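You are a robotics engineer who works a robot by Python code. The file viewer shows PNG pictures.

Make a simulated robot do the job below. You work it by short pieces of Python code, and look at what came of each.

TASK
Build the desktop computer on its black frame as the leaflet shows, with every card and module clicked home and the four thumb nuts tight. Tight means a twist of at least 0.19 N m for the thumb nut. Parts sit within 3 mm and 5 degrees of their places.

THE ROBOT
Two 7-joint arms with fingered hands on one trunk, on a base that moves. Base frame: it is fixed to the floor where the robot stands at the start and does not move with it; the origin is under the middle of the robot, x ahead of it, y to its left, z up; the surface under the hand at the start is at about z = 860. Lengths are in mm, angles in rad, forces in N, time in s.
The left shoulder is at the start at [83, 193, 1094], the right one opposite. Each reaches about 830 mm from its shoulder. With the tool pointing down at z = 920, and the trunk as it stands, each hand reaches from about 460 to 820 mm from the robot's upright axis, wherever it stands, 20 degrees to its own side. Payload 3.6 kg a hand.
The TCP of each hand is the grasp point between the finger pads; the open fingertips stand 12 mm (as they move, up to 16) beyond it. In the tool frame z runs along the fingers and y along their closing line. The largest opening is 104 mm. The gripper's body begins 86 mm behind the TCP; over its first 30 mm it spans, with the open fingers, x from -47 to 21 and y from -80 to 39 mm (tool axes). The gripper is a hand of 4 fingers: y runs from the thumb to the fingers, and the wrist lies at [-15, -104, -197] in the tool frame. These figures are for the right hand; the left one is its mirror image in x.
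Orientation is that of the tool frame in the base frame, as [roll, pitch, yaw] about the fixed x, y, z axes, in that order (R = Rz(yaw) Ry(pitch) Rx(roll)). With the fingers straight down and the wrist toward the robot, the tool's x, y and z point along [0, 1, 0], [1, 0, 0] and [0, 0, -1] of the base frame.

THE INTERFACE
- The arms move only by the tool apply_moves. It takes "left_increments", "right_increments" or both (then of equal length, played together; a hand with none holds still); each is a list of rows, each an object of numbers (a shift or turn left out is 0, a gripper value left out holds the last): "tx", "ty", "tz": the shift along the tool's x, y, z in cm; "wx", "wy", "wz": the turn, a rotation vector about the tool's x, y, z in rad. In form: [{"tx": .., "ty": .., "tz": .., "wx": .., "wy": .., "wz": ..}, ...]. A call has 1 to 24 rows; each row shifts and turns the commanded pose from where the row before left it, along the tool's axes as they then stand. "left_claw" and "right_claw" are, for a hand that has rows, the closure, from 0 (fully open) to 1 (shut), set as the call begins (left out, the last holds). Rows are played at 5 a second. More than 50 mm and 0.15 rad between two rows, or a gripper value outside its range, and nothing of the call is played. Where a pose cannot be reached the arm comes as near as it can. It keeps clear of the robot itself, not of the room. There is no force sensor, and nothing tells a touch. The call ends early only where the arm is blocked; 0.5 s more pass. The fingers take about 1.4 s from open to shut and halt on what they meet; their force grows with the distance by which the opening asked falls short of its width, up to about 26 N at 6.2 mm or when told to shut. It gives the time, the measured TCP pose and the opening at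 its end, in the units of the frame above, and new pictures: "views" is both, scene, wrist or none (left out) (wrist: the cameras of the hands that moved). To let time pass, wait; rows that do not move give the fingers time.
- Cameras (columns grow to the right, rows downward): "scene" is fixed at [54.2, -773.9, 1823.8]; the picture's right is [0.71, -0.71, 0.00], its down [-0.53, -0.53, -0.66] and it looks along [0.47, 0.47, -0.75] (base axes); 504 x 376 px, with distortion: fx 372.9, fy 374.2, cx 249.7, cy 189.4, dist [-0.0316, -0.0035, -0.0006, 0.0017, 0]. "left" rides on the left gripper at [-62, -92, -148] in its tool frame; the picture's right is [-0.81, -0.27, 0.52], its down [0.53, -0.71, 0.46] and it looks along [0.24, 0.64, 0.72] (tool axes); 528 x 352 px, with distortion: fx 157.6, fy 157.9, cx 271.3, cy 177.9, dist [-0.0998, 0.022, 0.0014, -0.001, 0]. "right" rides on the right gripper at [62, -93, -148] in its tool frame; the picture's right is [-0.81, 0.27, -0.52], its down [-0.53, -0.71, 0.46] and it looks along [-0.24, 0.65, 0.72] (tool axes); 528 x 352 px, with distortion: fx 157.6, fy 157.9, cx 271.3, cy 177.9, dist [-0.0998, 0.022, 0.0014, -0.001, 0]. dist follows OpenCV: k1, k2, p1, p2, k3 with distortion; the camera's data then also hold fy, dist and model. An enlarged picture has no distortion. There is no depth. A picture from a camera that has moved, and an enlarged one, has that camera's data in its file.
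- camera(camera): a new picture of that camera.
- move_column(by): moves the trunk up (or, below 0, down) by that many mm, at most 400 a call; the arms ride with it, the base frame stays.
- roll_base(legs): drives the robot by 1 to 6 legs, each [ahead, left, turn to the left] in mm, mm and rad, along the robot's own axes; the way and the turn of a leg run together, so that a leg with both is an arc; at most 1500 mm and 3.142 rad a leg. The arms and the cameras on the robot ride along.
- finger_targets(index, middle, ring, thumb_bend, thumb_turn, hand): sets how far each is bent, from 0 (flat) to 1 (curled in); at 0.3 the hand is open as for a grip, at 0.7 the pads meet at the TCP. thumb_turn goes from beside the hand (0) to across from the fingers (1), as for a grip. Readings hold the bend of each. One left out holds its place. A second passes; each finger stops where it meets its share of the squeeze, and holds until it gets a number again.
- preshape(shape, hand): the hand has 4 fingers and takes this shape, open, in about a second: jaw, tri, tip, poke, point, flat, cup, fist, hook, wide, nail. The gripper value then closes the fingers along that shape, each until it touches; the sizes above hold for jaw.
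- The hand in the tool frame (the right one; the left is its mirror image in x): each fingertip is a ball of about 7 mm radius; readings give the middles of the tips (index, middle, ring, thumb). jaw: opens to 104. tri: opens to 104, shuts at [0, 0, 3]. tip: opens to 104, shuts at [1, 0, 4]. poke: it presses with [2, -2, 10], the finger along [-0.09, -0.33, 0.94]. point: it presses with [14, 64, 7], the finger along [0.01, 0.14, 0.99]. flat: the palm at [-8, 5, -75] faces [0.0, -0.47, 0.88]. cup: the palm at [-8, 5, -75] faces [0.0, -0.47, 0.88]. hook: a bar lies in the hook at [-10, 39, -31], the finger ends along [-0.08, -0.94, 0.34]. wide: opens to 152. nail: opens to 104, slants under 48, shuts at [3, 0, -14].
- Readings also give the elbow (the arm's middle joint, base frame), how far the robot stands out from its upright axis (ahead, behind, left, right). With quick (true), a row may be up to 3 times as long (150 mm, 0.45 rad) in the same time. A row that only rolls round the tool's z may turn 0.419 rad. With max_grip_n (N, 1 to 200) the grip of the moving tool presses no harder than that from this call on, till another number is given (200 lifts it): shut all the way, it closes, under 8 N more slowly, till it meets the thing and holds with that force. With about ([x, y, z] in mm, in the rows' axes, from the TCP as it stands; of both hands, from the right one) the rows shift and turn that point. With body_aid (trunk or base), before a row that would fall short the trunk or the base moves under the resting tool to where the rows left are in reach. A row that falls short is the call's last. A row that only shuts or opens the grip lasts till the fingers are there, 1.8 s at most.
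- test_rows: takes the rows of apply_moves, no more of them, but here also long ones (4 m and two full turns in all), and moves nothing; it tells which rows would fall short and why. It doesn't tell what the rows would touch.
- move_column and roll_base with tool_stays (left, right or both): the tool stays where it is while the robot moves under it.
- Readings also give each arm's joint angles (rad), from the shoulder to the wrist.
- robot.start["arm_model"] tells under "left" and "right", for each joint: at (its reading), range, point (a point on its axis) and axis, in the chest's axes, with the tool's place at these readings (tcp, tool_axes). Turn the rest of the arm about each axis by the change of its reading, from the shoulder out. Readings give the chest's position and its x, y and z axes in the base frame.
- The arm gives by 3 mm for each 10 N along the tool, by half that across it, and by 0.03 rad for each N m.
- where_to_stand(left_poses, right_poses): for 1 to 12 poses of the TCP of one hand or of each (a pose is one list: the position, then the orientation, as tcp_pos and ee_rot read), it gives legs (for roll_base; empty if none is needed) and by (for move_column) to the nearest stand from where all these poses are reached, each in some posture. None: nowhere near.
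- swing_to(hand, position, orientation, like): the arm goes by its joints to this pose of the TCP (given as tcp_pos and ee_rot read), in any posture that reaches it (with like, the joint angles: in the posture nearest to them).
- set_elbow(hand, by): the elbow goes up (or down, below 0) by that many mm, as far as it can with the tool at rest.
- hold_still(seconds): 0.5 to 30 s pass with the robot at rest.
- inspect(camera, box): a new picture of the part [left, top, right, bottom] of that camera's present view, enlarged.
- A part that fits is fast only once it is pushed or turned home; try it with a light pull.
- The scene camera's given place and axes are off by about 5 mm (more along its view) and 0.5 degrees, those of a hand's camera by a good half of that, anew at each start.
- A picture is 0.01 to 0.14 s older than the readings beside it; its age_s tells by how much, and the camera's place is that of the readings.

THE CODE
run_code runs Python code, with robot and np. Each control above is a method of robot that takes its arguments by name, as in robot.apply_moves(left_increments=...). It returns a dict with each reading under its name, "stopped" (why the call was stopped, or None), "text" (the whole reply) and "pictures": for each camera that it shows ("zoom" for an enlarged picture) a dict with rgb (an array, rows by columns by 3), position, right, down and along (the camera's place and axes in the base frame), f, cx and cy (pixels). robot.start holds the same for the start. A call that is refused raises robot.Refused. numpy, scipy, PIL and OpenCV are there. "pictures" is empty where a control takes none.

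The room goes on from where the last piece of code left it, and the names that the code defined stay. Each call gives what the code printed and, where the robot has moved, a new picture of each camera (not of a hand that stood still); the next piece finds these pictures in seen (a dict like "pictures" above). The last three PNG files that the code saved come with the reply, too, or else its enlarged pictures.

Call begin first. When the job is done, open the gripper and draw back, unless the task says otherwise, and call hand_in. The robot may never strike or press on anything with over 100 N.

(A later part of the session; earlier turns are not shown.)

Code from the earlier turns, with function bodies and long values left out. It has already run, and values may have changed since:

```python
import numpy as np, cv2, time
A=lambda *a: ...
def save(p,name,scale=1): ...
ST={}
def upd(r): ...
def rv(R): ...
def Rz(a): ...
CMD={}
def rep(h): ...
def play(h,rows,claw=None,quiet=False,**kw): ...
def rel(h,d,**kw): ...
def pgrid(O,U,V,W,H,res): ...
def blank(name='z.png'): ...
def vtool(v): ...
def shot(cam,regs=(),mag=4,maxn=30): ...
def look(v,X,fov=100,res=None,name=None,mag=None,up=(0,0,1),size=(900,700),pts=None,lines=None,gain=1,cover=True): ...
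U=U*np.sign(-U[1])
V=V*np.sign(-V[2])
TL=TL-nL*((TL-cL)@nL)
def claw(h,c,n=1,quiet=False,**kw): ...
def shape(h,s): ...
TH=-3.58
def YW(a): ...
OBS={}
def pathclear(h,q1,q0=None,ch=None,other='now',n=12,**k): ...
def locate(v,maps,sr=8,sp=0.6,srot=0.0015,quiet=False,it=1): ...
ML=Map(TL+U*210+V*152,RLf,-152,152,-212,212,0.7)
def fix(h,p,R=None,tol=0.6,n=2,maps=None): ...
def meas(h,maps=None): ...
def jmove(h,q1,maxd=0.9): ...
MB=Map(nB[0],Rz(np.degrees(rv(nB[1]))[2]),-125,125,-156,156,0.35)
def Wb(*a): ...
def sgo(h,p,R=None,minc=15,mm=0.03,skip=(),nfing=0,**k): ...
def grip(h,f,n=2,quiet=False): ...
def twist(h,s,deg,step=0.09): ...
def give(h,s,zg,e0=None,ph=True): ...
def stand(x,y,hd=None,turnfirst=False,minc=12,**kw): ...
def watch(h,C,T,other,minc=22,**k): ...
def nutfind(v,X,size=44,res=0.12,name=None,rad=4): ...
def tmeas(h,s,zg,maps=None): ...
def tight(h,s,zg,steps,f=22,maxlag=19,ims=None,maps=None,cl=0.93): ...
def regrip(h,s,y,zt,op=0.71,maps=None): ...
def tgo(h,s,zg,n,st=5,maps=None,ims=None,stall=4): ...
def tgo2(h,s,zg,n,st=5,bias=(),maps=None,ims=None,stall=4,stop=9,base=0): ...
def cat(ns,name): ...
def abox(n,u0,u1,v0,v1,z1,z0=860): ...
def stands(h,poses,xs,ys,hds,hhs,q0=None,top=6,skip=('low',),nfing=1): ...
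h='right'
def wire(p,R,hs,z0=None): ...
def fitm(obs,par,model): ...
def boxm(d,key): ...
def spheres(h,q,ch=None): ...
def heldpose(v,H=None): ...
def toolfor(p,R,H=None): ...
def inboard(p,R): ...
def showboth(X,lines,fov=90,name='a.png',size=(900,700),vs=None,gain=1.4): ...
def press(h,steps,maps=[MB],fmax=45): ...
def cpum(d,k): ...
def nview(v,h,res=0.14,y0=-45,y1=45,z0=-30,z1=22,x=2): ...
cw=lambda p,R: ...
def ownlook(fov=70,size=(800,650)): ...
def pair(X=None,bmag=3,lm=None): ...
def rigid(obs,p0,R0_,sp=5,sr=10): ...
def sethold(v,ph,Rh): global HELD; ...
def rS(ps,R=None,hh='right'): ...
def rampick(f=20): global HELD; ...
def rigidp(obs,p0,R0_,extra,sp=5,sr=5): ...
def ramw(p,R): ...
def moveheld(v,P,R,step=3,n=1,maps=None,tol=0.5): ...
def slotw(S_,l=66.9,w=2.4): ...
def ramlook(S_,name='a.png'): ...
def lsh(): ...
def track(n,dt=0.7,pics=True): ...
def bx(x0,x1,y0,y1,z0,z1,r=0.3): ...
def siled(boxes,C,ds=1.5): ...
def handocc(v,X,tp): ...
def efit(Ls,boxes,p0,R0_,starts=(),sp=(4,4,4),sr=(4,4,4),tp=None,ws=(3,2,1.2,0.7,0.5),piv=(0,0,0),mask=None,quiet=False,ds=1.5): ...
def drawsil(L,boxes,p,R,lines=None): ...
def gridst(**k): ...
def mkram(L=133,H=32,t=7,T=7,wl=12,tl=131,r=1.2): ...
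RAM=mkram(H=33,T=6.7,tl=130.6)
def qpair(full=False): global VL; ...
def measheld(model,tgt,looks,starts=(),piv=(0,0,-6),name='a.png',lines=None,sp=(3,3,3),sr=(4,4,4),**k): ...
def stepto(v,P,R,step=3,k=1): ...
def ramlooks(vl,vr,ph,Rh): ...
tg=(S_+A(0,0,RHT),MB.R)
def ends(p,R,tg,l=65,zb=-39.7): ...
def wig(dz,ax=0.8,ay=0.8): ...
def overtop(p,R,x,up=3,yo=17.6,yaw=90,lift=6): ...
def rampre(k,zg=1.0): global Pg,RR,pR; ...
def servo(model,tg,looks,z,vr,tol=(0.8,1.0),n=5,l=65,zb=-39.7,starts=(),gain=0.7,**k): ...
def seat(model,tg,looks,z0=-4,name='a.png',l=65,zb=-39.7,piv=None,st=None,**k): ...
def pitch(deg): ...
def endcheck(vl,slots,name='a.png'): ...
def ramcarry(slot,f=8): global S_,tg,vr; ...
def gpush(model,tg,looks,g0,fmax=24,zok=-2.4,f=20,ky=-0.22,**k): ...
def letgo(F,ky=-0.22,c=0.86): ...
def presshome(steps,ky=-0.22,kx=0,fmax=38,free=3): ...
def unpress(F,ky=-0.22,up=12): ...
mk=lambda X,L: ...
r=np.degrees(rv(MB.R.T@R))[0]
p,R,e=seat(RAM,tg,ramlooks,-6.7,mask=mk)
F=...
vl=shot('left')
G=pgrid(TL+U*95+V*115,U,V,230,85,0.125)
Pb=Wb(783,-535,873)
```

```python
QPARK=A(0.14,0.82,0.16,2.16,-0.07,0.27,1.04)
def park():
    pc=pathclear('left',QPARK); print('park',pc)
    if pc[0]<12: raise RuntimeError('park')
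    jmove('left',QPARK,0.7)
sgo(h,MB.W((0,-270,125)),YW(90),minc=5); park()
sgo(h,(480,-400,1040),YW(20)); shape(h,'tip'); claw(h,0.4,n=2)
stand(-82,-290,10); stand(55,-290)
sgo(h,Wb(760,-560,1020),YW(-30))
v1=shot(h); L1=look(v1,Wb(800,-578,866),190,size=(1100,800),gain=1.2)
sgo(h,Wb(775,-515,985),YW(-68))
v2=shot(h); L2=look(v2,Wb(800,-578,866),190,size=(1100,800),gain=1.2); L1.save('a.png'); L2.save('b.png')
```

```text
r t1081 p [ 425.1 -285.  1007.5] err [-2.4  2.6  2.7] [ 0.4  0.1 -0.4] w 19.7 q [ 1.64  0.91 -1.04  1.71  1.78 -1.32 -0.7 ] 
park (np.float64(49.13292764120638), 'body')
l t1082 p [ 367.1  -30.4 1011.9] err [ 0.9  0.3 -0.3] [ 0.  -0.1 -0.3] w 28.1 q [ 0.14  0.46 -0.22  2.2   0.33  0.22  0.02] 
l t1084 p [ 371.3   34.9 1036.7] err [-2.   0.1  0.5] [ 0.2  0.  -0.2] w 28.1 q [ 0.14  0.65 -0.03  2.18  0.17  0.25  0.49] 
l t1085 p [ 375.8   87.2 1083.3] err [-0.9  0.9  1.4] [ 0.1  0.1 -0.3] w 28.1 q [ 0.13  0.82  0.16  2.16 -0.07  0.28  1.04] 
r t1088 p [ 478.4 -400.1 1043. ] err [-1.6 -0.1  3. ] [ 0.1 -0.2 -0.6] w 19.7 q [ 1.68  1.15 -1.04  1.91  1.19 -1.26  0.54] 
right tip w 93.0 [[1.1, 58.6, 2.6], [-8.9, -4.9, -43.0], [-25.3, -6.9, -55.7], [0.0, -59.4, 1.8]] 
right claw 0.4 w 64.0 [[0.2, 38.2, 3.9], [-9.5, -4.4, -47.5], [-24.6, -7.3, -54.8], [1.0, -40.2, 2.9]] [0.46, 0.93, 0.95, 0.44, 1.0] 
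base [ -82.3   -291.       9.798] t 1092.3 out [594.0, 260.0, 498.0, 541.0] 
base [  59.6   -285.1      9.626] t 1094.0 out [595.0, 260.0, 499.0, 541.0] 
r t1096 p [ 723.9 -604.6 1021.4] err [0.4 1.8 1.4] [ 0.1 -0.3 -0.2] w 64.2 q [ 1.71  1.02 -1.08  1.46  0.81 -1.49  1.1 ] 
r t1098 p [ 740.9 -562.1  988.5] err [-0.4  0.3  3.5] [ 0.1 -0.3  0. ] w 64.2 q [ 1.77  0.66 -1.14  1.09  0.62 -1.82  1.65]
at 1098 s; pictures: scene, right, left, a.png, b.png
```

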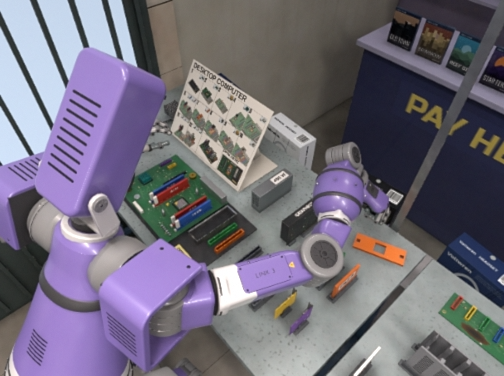

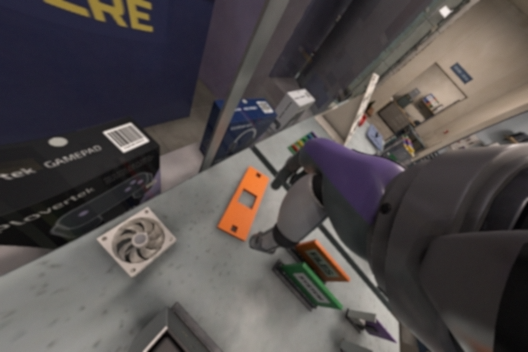

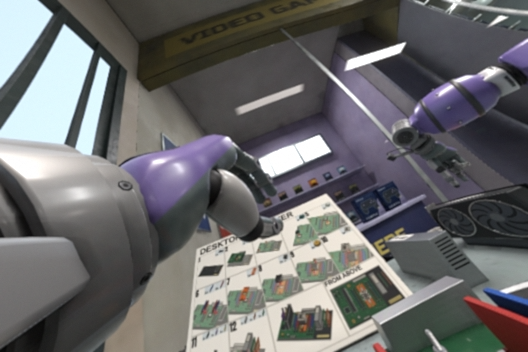

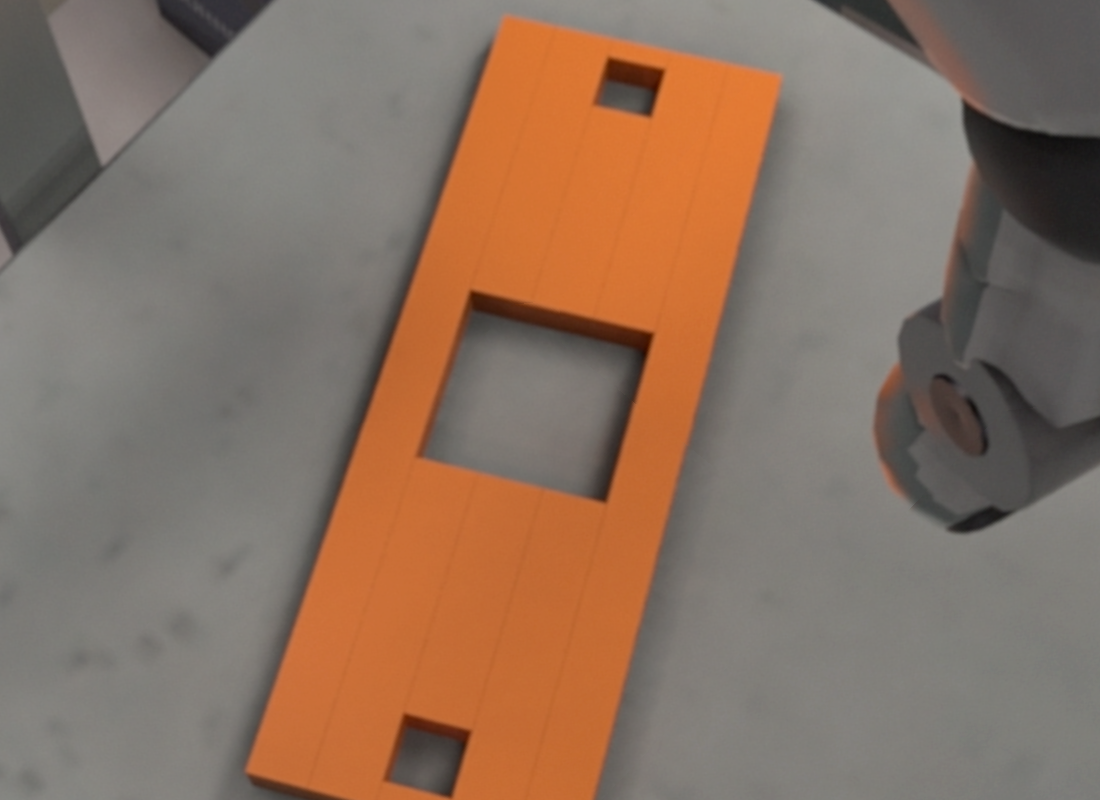

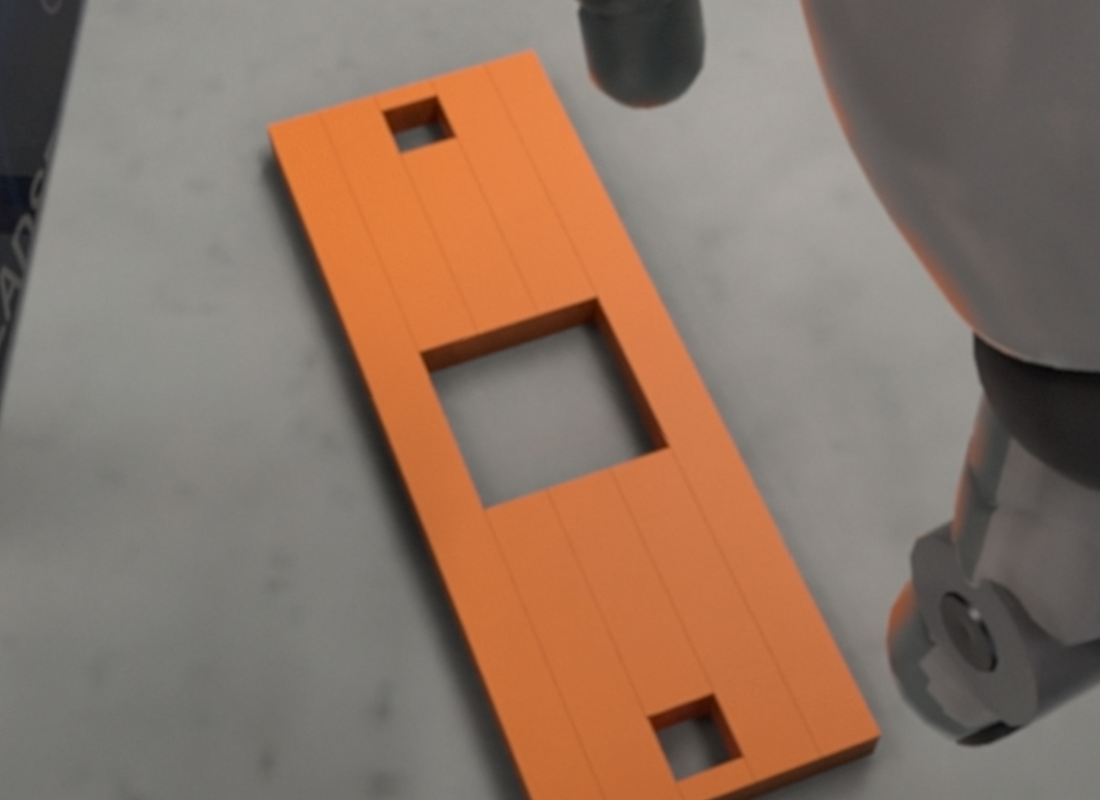

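```python
def brm(d,k):
    t,sx,sy=k[:3]; z=d['z']+(0 if len(k)>3 else d['h'])
    x,y={'o':(sx*d['L']/2,sy*d['W']/2),'c':(sx*d['c']/2,sy*d['c']/2),'f':(d['e']+sx*d['s']/2,sy*d['s']/2),'n':(-d['e']+sx*d['s']/2,sy*d['s']/2)}[t]
    return Wb(d['u'],d['v'],z)+Rz(TH+d['yaw'])@A(x,y,0)
o1=[((505,15),('o',1,1)),((782,75),('o',1,-1)),((247,771),('o',-1,1)),((471,291),('c',1,1)),((655,333),('c',1,-1)),((606,502),('c',-1,-1)),((417,456),('c',-1,1)),((607,57),('f',1,1)),((666,70),('f',1,-1)),((652,115),('f',-1,-1)),((593,104),('f',-1,1)),((403,714),('n',1,1)),((472,731),('n',1,-1)),((384,780),('n',-1,1)),((471,309),('c',1,1,0))]
o2=[((267,127),('o',1,1)),((533,50),('o',1,-1)),((881,736),('o',-1,-1)),((874,752),('o',-1,-1,0)),((419,353),('c',1,1)),((597,297),('c',1,-1)),((668,447),('c',-1,-1)),((485,508),('c',-1,1)),((593,319),('c',1,-1,0)),((383,112),('f',1,1)),((438,96),('f',1,-1)),((456,137),('f',-1,-1)),((401,153),('f',-1,1)),((648,718),('n',1,1)),((713,694),('n',1,-1)),((743,756),('n',-1,-1)),((676,781),('n',-1,1))]
par=dict(u=(800,10),v=(-578,10),z=(859,3),yaw=(-68,5),L=(152,5),W=(52,3),c=(32,3),e=(66.05,0.05),s=(11,2),h=(6,3))
BK=fitm([(L1.o(*a),k) for a,k in o1]+[(L2.o(*a),k) for a,k in o2],par,brm)
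BK2=fitm([(L2.o(*a),k) for a,k in o2],par,brm)
```

```text
u=801.36(0.06) v=-576.43(0.14) z=861.85(0.42) yaw=-67.77(0.05) L=151.22(0.27) W=53.67(0.23) c=33.08(0.14) e=65.92(0.07) s=11.04(0.11) h=6.84(0.35) | res [0.17 0.29 0.33 0.11 0.26 0.34 0.16 0.35 0.06 0.46 0.24 0.45 0.43 0.36 0.39 0.42 0.23 0.31 0.2  0.15 0.28 0.11 0.28 0.31 0.64 0.62 0.35 0.45 0.15 0.09 0.29
 0.22]
u=801.19(0.07) v=-577.41(0.30) z=860.14(0.62) yaw=-67.79(0.06) L=152.14(0.40) W=53.94(0.30) c=33.17(0.20) e=66.05(0.05) s=11.01(0.14) h=6.78(0.42) | res [0.26 0.04 0.12 0.07 0.22 0.15 0.15 0.08 0.49 0.15 0.22 0.07 0.13 0.04 0.02 0.2  0.04]
at 1098 s; pictures: none, as the robot has not moved
```

```python
d=BK2; pB=Wb(d['u'],d['v'],860); RBk=Rz(TH+d['yaw']); Rg=YW(d['yaw']); Pg=pB+RBk@A(-46.25,0,12)-Rg@A(0.5,-0.7,0)
BRK=[bx(-76,76,16.55,27,0,6.8,0.05),bx(-76,76,-27,-16.55,0,6.8,0.05)]+[bx(s*16.55,s*76,a*5.5,a*16.55,0,6.8,0.05) for s in (1,-1) for a in (1,-1)]+[bx(s*a,s*b,-5.5,5.5,0,6.8,0.05) for s in (1,-1) for a,b in ((16.55,60.5),(71.5,76))]
def brw(p,R): return wire(p,R,(76,27,6.8),0)[1:2]+wire(p,R,(16.55,16.55,6.8),0)[1:2]+[wire(p+R@A(s*66.05,0,0),R,(5.5,5.5,6.8),0)[1] for s in (1,-1)]
claw(h,0.35,n=2); sgo(h,Pg+A(0,0,45),Rg,skip=('low',),minc=10); fix(h,Pg+A(0,0,14),Rg,n=2,tol=0.7)
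e0=meas(h)[0]-CMD[h][0]
rel(h,(0,0,-12),step=4,quiet=True); p,R=meas(h); print(Rg.T@(p-Pg),p-CMD[h][0]-e0)
rel(h,(0,0,-3),step=2,quiet=True); v3=shot(h); p,R=vtool(v3); print(Rg.T@(p-Pg),p-CMD[h][0]-e0,ST['right_fingertips'])
L3=look(v3,pB+RBk@A(-20,0,5),190,size=(1100,800),gain=1.2); L3.save('a.png',lines=brw(pB,RBk))
vs5=shot('scene'); look(vs5,pB+RBk@A(-40,0,10),150,name='b.png',size=(800,600),gain=1.2)
```

```text
right claw 0.35 w 67.9 [[-0.1, 39.8, 4.0], [-9.0, -3.2, -46.3], [-24.6, -7.3, -54.8], [-0.2, -41.6, 3.3]] [0.44, 0.93, 0.95, 0.43, 1.0] 
r t1100 p [ 746.2 -585.2  918.4] err [-2.3 -1.9  1.4] [-0.  -0.3 -0.1] w 68.0 q [ 1.65  0.66 -1.14  0.99  0.58 -1.65  1.66] 
fix right [-0.81  0.27 -0.74] [0.02 0.33 0.33] q [ 1.61  0.62 -1.14  0.92  0.56 -1.58  1.66]
[-0.694  1.038 -1.567] [ 0.48  -1.471  0.308]
[0.746 0.236 0.601] [ 1.588 -0.25   1.14 ] [[-0.3, 41.0, 3.9], [-9.0, -3.2, -46.3], [-24.6, -7.3, -54.8], [-0.2, -41.6, 3.3]]
at 1103 s; pictures: scene, right, a.png, b.png
```

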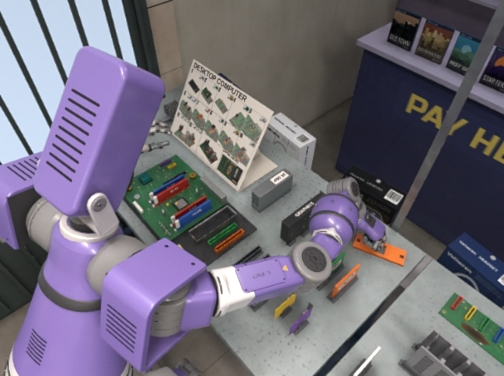

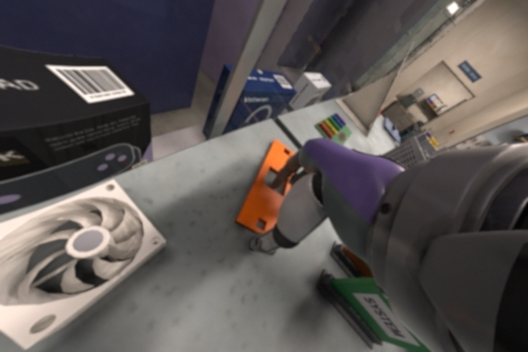

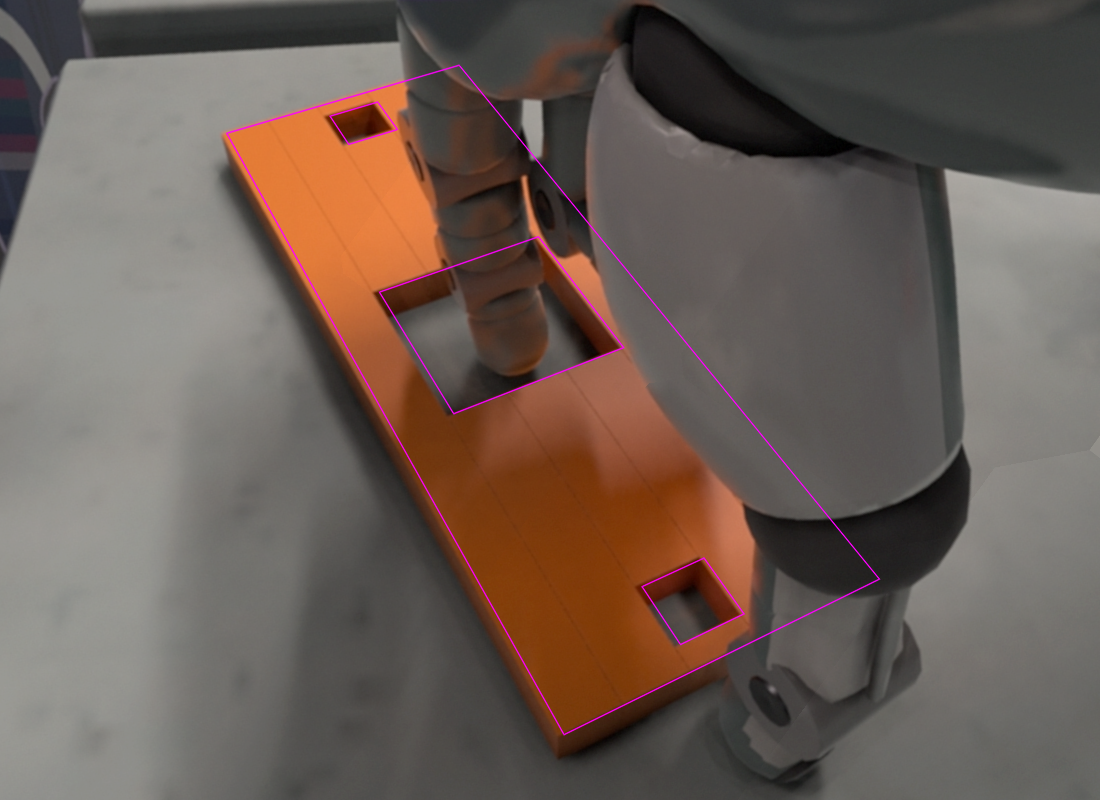

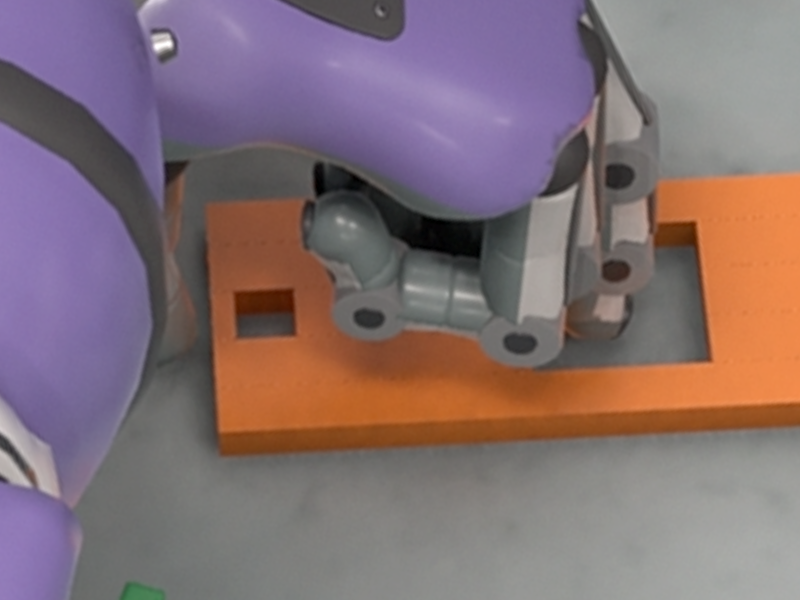

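```python
grip(h,10); pg,Rgm=meas(h); HELD=(Rgm.T@(pB-pg),Rgm.T@RBk); print(HELD[0])
rel(h,(0,0,16),step=3)
def brlook(name):
    v=shot(h); ph,Rh=heldpose(v); L=look(v,ph+Rh@A(-20,0,5),190,size=(900,750),gain=1.2); return L.draw(lines=brw(ph,Rh))
a=brlook(0); play(h,[{'ty':0.6},{'ty':-1.2},{'ty':0.6},{'tx':0.6},{'tx':-1.2},{'tx':0.6},{'tz':-0.6},{'tz':0.6}],quiet=True); upd(robot.hold_still(seconds=8)); b=brlook(0); print(ST['right_width'],ST['right_fingertips'])
save(np.hstack([a,b]),'a.png'); vs5=shot('scene'); look(vs5,pB+RBk@A(0,0,15),220,name='b.png',size=(900,500),gain=1.2)
```

```text
right claw 1.0 w 54.2 [[0.3, 33.1, 4.3], [-9.0, -2.9, -51.0], [-25.0, -6.9, -58.4], [0.5, -35.7, 3.4]] [0.49, 0.96, 0.98, 0.49, 1.0] 
[ 0.027 44.827 12.089]
r t1107 p [ 747.5 -584.9  886.6] err [-2.4 -0.9  1.8] [-0.  -0.1  0.1] w 53.1 q [ 1.61  0.62 -1.16  0.91  0.57 -1.57  1.66] 
52.5 [[-0.4, 32.2, 4.0], [-8.8, -2.1, -58.3], [-25.4, -3.9, -65.5], [0.5, -35.7, 3.4]]
at 1117 s; pictures: scene, right, a.png, b.png
```

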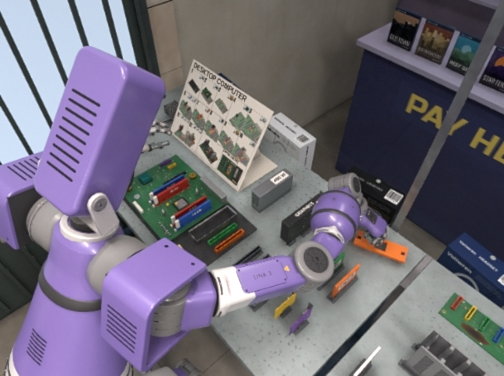

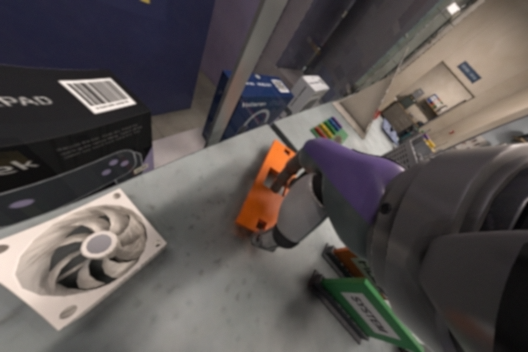

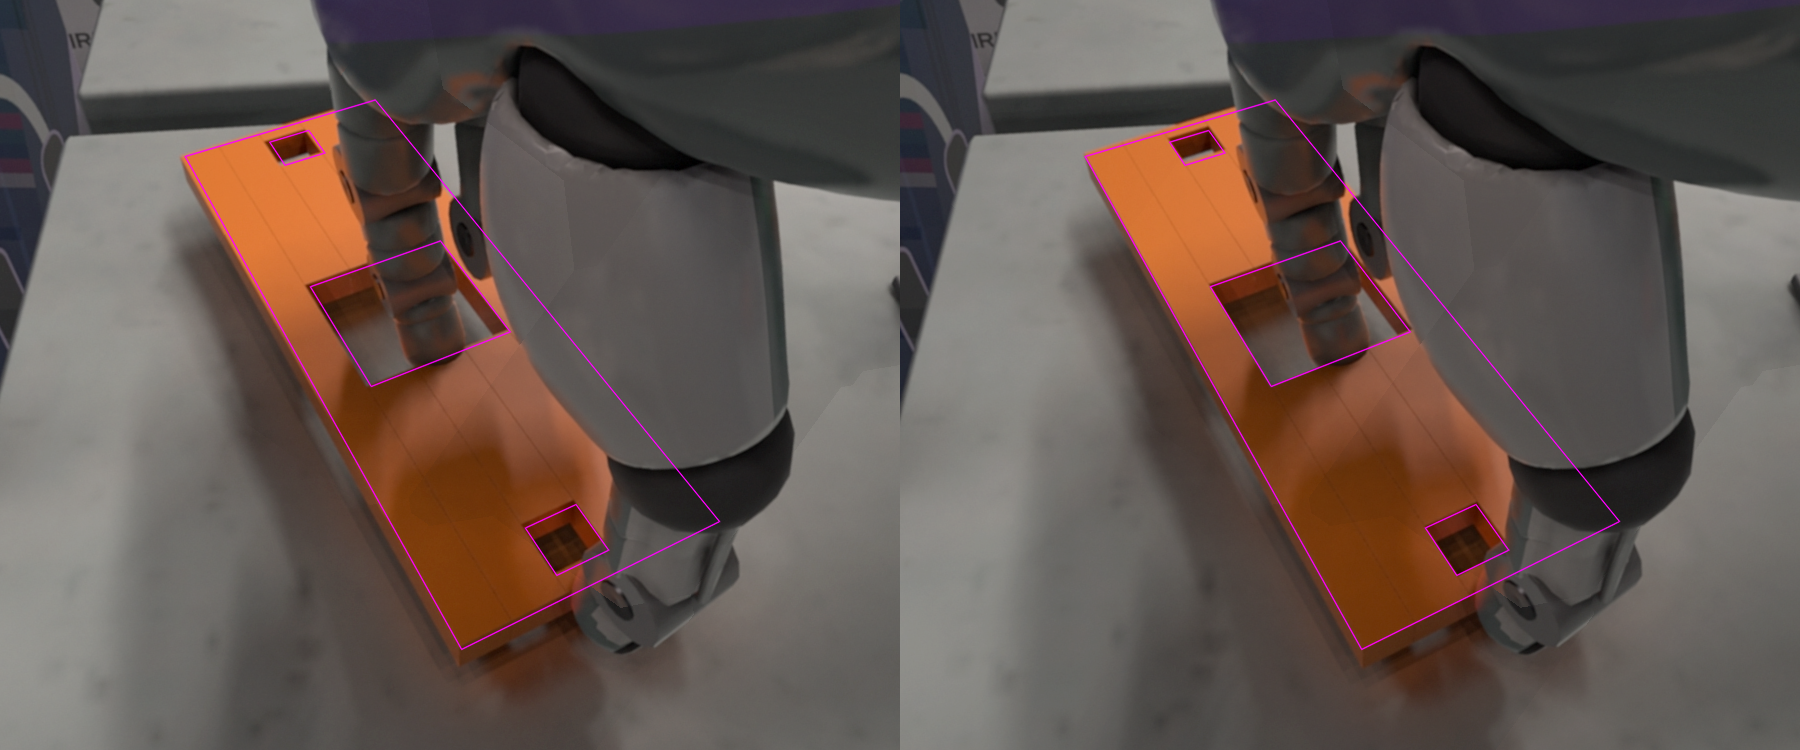

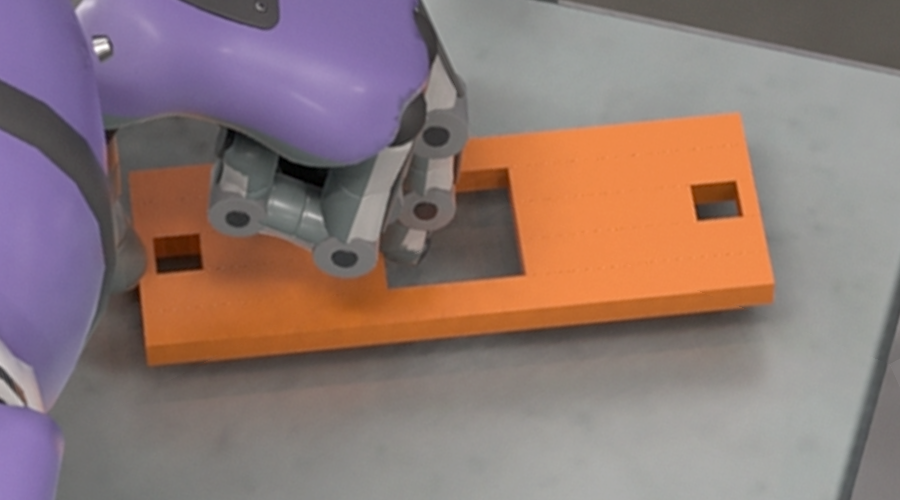

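```python
rel(h,(0,0,115),step=15)
sgo(h,(640,-480,1010),YW(-30),step=20,astep=0.08); sgo(h,(600,-400,1010),YW(0),step=20,astep=0.08); print(ST['right_width'])
stand(-190,-290); stand(-200,-30,3,turnfirst=True)
Ps_=MB.W((-0.45,-59.55,0)); tg=(Ps_+A(0,0,6),MB.R)
p,R=toolfor(Ps_+A(0,0,110),MB.R); sgo(h,p,R,step=20); p,R=toolfor(Ps_+A(0,0,50),MB.R); sgo(h,p,R,step=12,skip=('low',),minc=8)
oS=rS([p,p-A(0,0,44)],R)
print(watch('left',MB.W((-130,130,170)),Ps_+A(0,0,20),oS,minc=25))
LM=[MB]; vl,vr=qpair(); ph,Rh=heldpose(vr); print(inboard(ph,Rh))
def brlooks(vl,vr,ph,Rh): return [look(vl,ph,190,size=(950,750),gain=1.2),look(vr,ph+Rh@A(-20,0,5),200,size=(950,750),gain=1.2)]
Ls=brlooks(vl,vr,ph,Rh); save(np.hstack([L.draw(lines=brw(ph,Rh)) for L in Ls]),'a.png'); blank('b.png')
```

```text
r t1119 p [ 751.1 -584.4 1002.8] err [ 1.2 -0.4  3. ] [-0.  -0.1  0.2] w 52.5 q [ 1.79  0.67 -1.12  1.02  0.6  -1.78  1.56] 
r t1121 p [ 639.4 -481.  1012.3] err [-0.6 -1.   2.3] [-0.2 -0.4 -0. ] w 52.2 q [ 1.64  0.95 -1.08  1.92  0.76 -1.81  1.49] 
r t1122 p [ 598.9 -399.9 1011.4] err [-1.1  0.1  1.4] [-0.1 -0.1  0.3] w 27.4 q [ 1.62  0.95 -1.09  2.11  0.83 -1.62  1.22] 
27.4
base [-197.5   -294.4      9.798] t 1125.1 out [558.0, 260.0, 498.0, 504.0] 
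base [-198.5    -24.6      2.807] t 1129.4 out [558.0, 260.0, 498.0, 504.0] 
r t1132 p [ 394.6  -74.8 1003.5] err [-1.   0.2  1.6] [-0.   0.2 -0.2] w 0.0 q [ 1.71  0.51 -1.19  1.72  0.74 -1.59  1.15] 
r t1134 p [396.3 -76.6 942.3] err [ 0.7 -1.6  0.4] [-0.   0.1 -0.2] w 0.0 q [ 1.6   0.52 -1.23  1.69  0.64 -1.49  1.17] 
watch q [ 1.36  0.59 -1.06  1.3  -0.14  0.16  1.75] cam [ 323.  120. 1050.] tcp [ 486.   43. 1007.] clr (np.float64(60.26333861173188), 'low') (np.float64(44.022679543559306), 'low')
l t1137 p [ 388.8  129.6 1022.7] err [-0.1  1.1 -0.8] [-0.1 -0.1  0.1] w 28.1 q [ 0.75  0.71 -0.47  1.72 -0.02  0.22  1.32] 
l t1139 p [ 486.2   44.2 1007.8] err [-0.1  1.2  0.2] [ 0.   0.1 -0.1] w 28.1 q [ 1.37  0.59 -1.09  1.29 -0.05  0.17  1.67] 
True
(array([  0.39, -60.91,  50.63]), array([-0.08,  0.2 , -0.09]))
at 1150 s; pictures: scene, right, left, a.png, b.png
```

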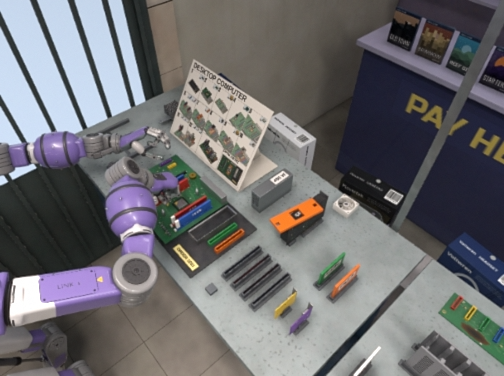

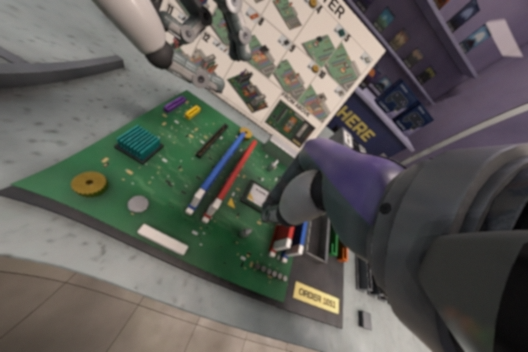

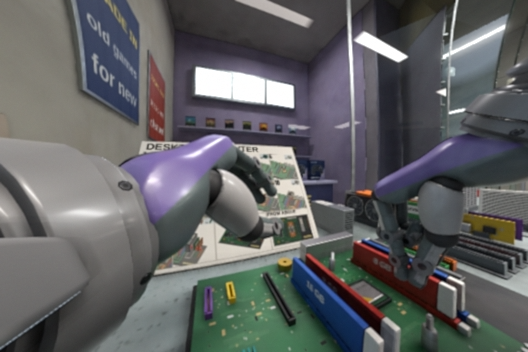

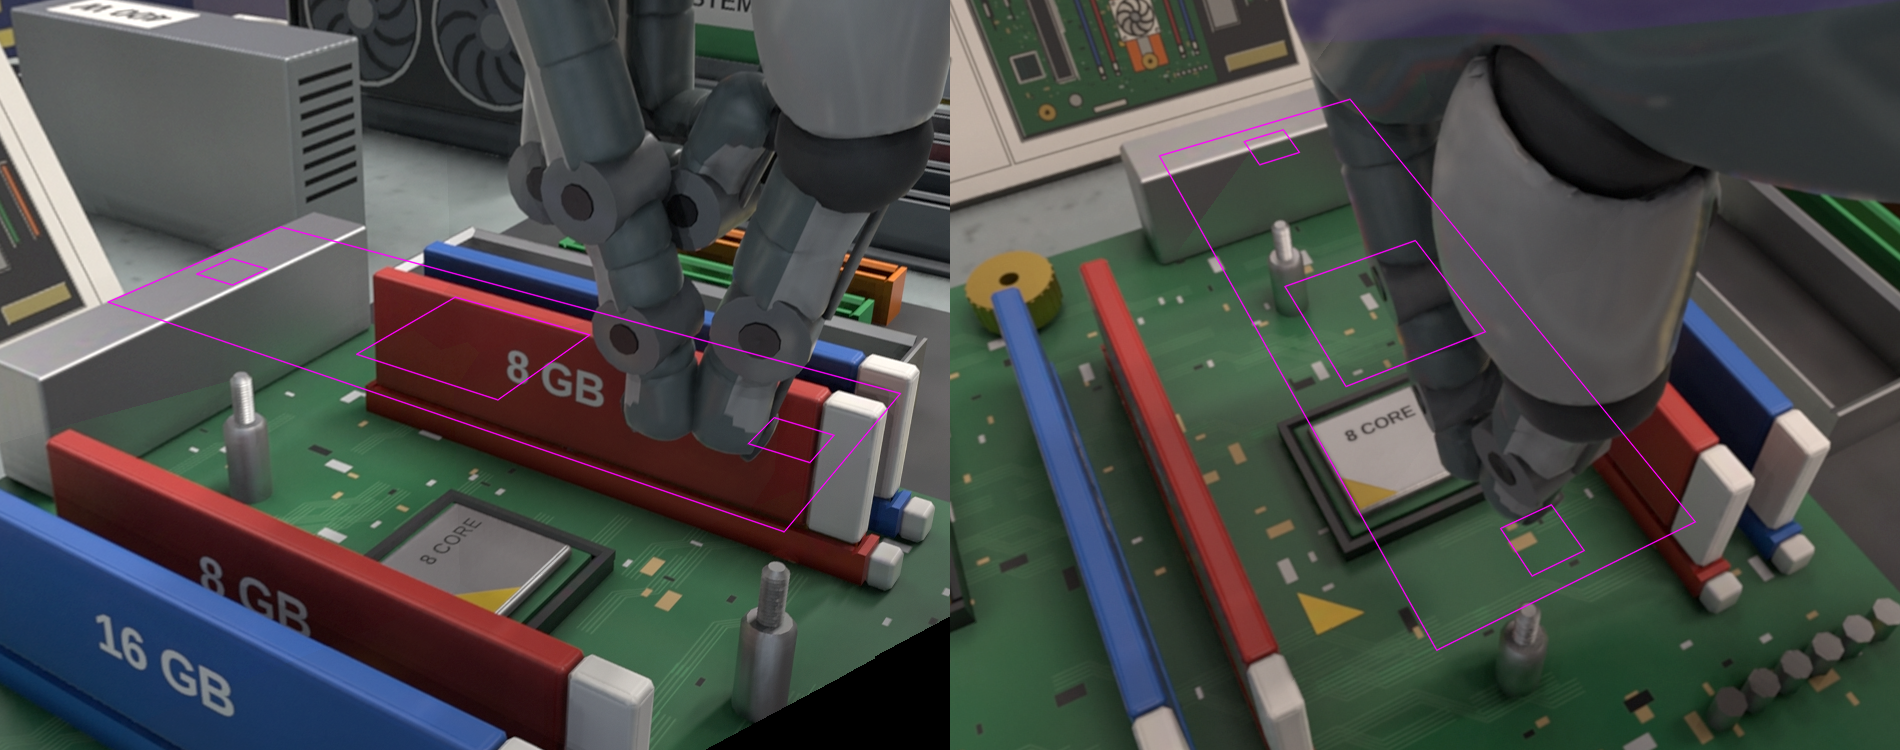

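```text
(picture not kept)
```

```python
vs6=shot('scene'); X=Wb(660,-370,950); La=look(vs6,X,260,size=(950,750),gain=1.2,mag=6); Lb=look(vl,X,260,size=(950,750),gain=1.3,mag=6); save(np.hstack([La.im,Lb.im]),'a.png')
```

```text
at 1151 s; pictures: a.png
```

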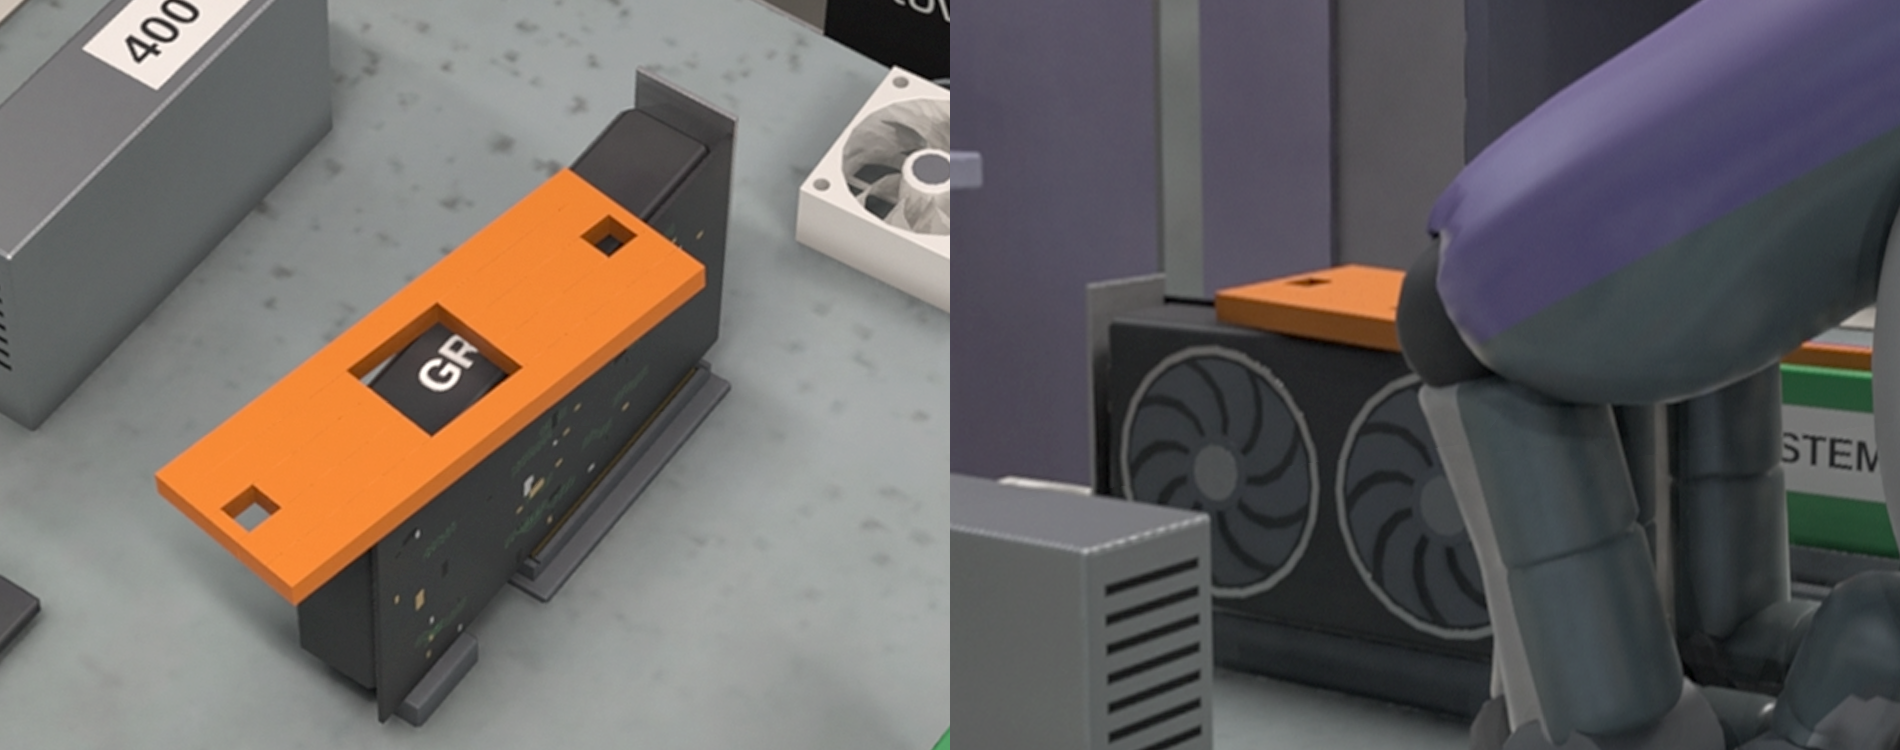

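```python
rel(h,(0,0,100)); sgo(h,(420,-150,1060),YW(20)); shape(h,'tri'); claw(h,0.35,n=2,max_grip_n=200); park()
abox('gpu',575,782,-410,-325,965)
o=stands(h,[(Wb(655,-365,956),YW(78)),(Wb(655,-365,1040),YW(78)),(Wb(459,-400,1000),YW(90)),(Wb(459,-400,893),YW(90))],[-20,40],[-380,-280,-200],[3,15],[108],top=4,skip=('low','gpu','troughs'))
b=o[0][1]; stand(-200,b[1]); stand(b[0],b[1],b[2])
sgo(h,Wb(690,-330,1060),YW(70))
v1=shot(h); X=Wb(655,-365,955); L1=look(v1,X,200,size=(1100,750),gain=1.2); L1.save('a.png'); print(La.v.P[0],vs6.fix)
```

```text
r t1152 p [ 396.9  -75.7 1042.4] err [ 1.3 -0.7  0.5] [ 0.1  0.1 -0.2] w 0.0 q [ 1.77  0.49 -1.14  1.7   0.79 -1.66  1.11] 
r t1153 p [ 421.  -153.  1059.6] err [ 1.  -3.  -0.4] [ 0.1 -0.  -0.1] w 0.0 q [ 1.76  0.71 -1.04  1.64  1.04 -1.4   0.57] 
right tri w 99.4 [[8.0, 53.5, 3.8], [-10.0, 55.6, 4.4], [-25.3, -7.9, -56.4], [-0.4, -57.2, 1.9]] 
right claw 0.35 w 68.6 [[9.5, 41.3, 3.4], [-9.8, 41.0, 3.5], [-24.5, -7.6, -54.7], [0.2, -42.3, 2.2]] [0.44, 0.44, 0.95, 0.43, 0.99] 
park (np.float64(44.61165756380295), 'low')
l t1157 p [ 389.7  127.1 1028.5] err [-0.2 -0.5 -0.1] [ 0.2 -0.1  0.1] w 28.1 q [ 0.82  0.78 -0.59  1.73  0.44  0.23  0.92] 
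l t1159 p [ 274.4  219.7 1089.2] err [ 1.1 -0.3  0.1] [-0.  -0.2 -0. ] w 28.1 q [0.14 0.84 0.15 2.16 0.01 0.27 0.96] 
64 (-20, -200, 15, 108) m0.56 clr 64 cards [ 1.58  0.98 -0.98  1.07  1.82 -1.33 -1.08]
64 (40, -200, 3, 108) m0.44 clr 64 cards [ 1.6   0.84 -1.05  1.26  1.77 -1.3  -0.95]
64 (-20, -280, 15, 108) m0.45 clr 64 cards [ 1.59  0.89 -1.01  1.18  1.73 -1.25 -0.88]
64 (-20, -280, 3, 108) m0.44 clr 64 cards [ 1.72  0.51 -1.09  0.89  1.7  -1.3  -0.99]
base [-198.4   -197.3      2.636] t 1161.2 out [682.0, 260.0, 503.0, 455.0] 
base [ -21.1   -201.6     15.183] t 1163.7 out [682.0, 260.0, 503.0, 455.0] 
r t1166 p [ 668.2 -372.1 1060.3] err [0.2 0.3 0.3] [ 0.3 -0.1 -0.1] w 68.9 q [ 1.78  0.82 -0.85  0.93  1.6  -1.49 -0.85] 
[  50.114 -776.349 1826.358] None
at 1166 s; pictures: scene, right, left, a.png
```

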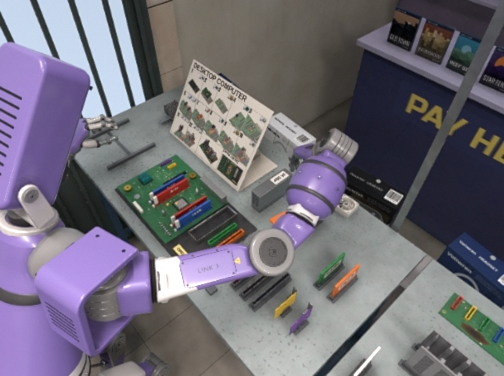

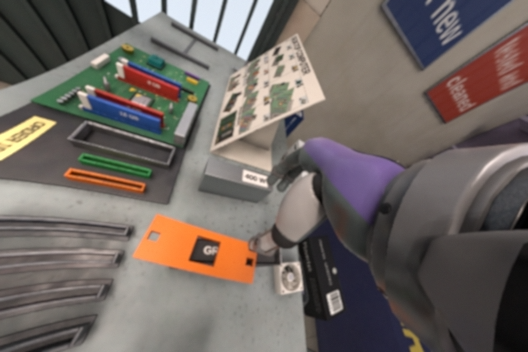

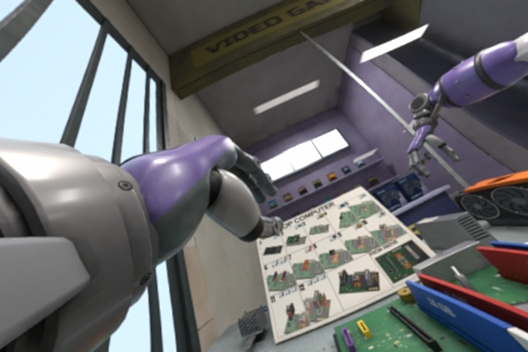

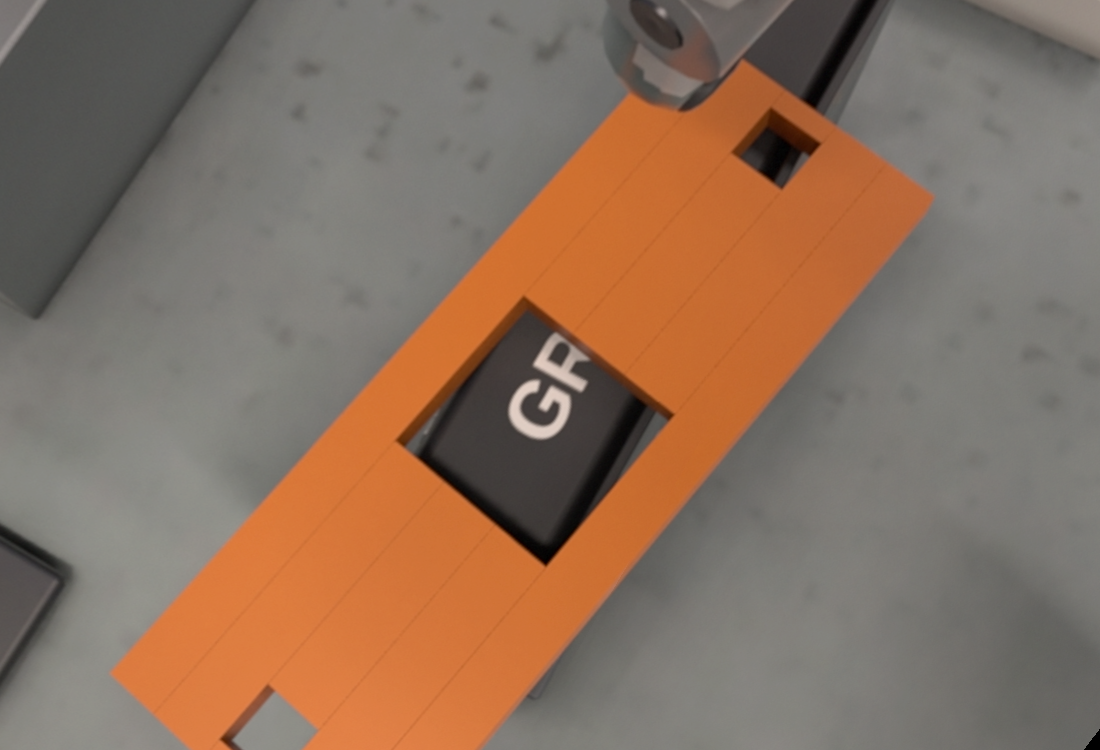

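```python
import inspect as _ins
print(rep('right') if True else '')
import glob,os
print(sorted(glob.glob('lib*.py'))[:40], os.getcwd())
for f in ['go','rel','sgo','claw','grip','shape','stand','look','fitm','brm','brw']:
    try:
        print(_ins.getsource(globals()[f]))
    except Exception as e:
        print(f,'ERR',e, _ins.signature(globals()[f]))
```

```text
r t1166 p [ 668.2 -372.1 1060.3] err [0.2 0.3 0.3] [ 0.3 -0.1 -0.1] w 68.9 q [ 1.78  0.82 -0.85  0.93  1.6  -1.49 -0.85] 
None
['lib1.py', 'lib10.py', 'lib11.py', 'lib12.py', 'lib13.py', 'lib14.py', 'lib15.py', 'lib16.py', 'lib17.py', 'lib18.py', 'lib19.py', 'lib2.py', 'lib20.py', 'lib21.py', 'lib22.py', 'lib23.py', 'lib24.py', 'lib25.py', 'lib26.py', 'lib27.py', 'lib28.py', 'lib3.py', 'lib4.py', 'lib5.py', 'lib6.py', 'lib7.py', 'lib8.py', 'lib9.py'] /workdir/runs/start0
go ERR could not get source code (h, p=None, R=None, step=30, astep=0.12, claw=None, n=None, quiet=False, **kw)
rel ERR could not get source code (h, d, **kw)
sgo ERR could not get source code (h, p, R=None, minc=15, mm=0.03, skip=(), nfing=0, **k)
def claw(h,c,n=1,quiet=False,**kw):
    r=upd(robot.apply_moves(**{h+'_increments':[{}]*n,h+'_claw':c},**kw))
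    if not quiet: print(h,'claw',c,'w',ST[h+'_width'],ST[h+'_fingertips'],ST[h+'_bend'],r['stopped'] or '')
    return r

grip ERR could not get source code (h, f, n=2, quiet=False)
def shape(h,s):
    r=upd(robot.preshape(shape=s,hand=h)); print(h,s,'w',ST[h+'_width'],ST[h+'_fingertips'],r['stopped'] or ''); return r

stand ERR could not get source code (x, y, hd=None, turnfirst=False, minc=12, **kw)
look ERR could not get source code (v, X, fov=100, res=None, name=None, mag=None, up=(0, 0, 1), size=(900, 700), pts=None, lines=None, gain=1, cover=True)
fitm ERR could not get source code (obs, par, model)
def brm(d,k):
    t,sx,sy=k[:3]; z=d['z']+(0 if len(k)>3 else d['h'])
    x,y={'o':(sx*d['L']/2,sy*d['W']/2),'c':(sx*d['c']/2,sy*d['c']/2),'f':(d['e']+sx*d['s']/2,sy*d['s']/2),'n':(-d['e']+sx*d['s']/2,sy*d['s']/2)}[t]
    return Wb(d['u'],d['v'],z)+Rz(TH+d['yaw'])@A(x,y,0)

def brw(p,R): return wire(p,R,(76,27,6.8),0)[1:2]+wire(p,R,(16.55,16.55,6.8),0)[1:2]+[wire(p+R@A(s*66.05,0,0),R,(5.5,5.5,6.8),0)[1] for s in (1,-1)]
at 1166 s; pictures: none, as the robot has not moved
```

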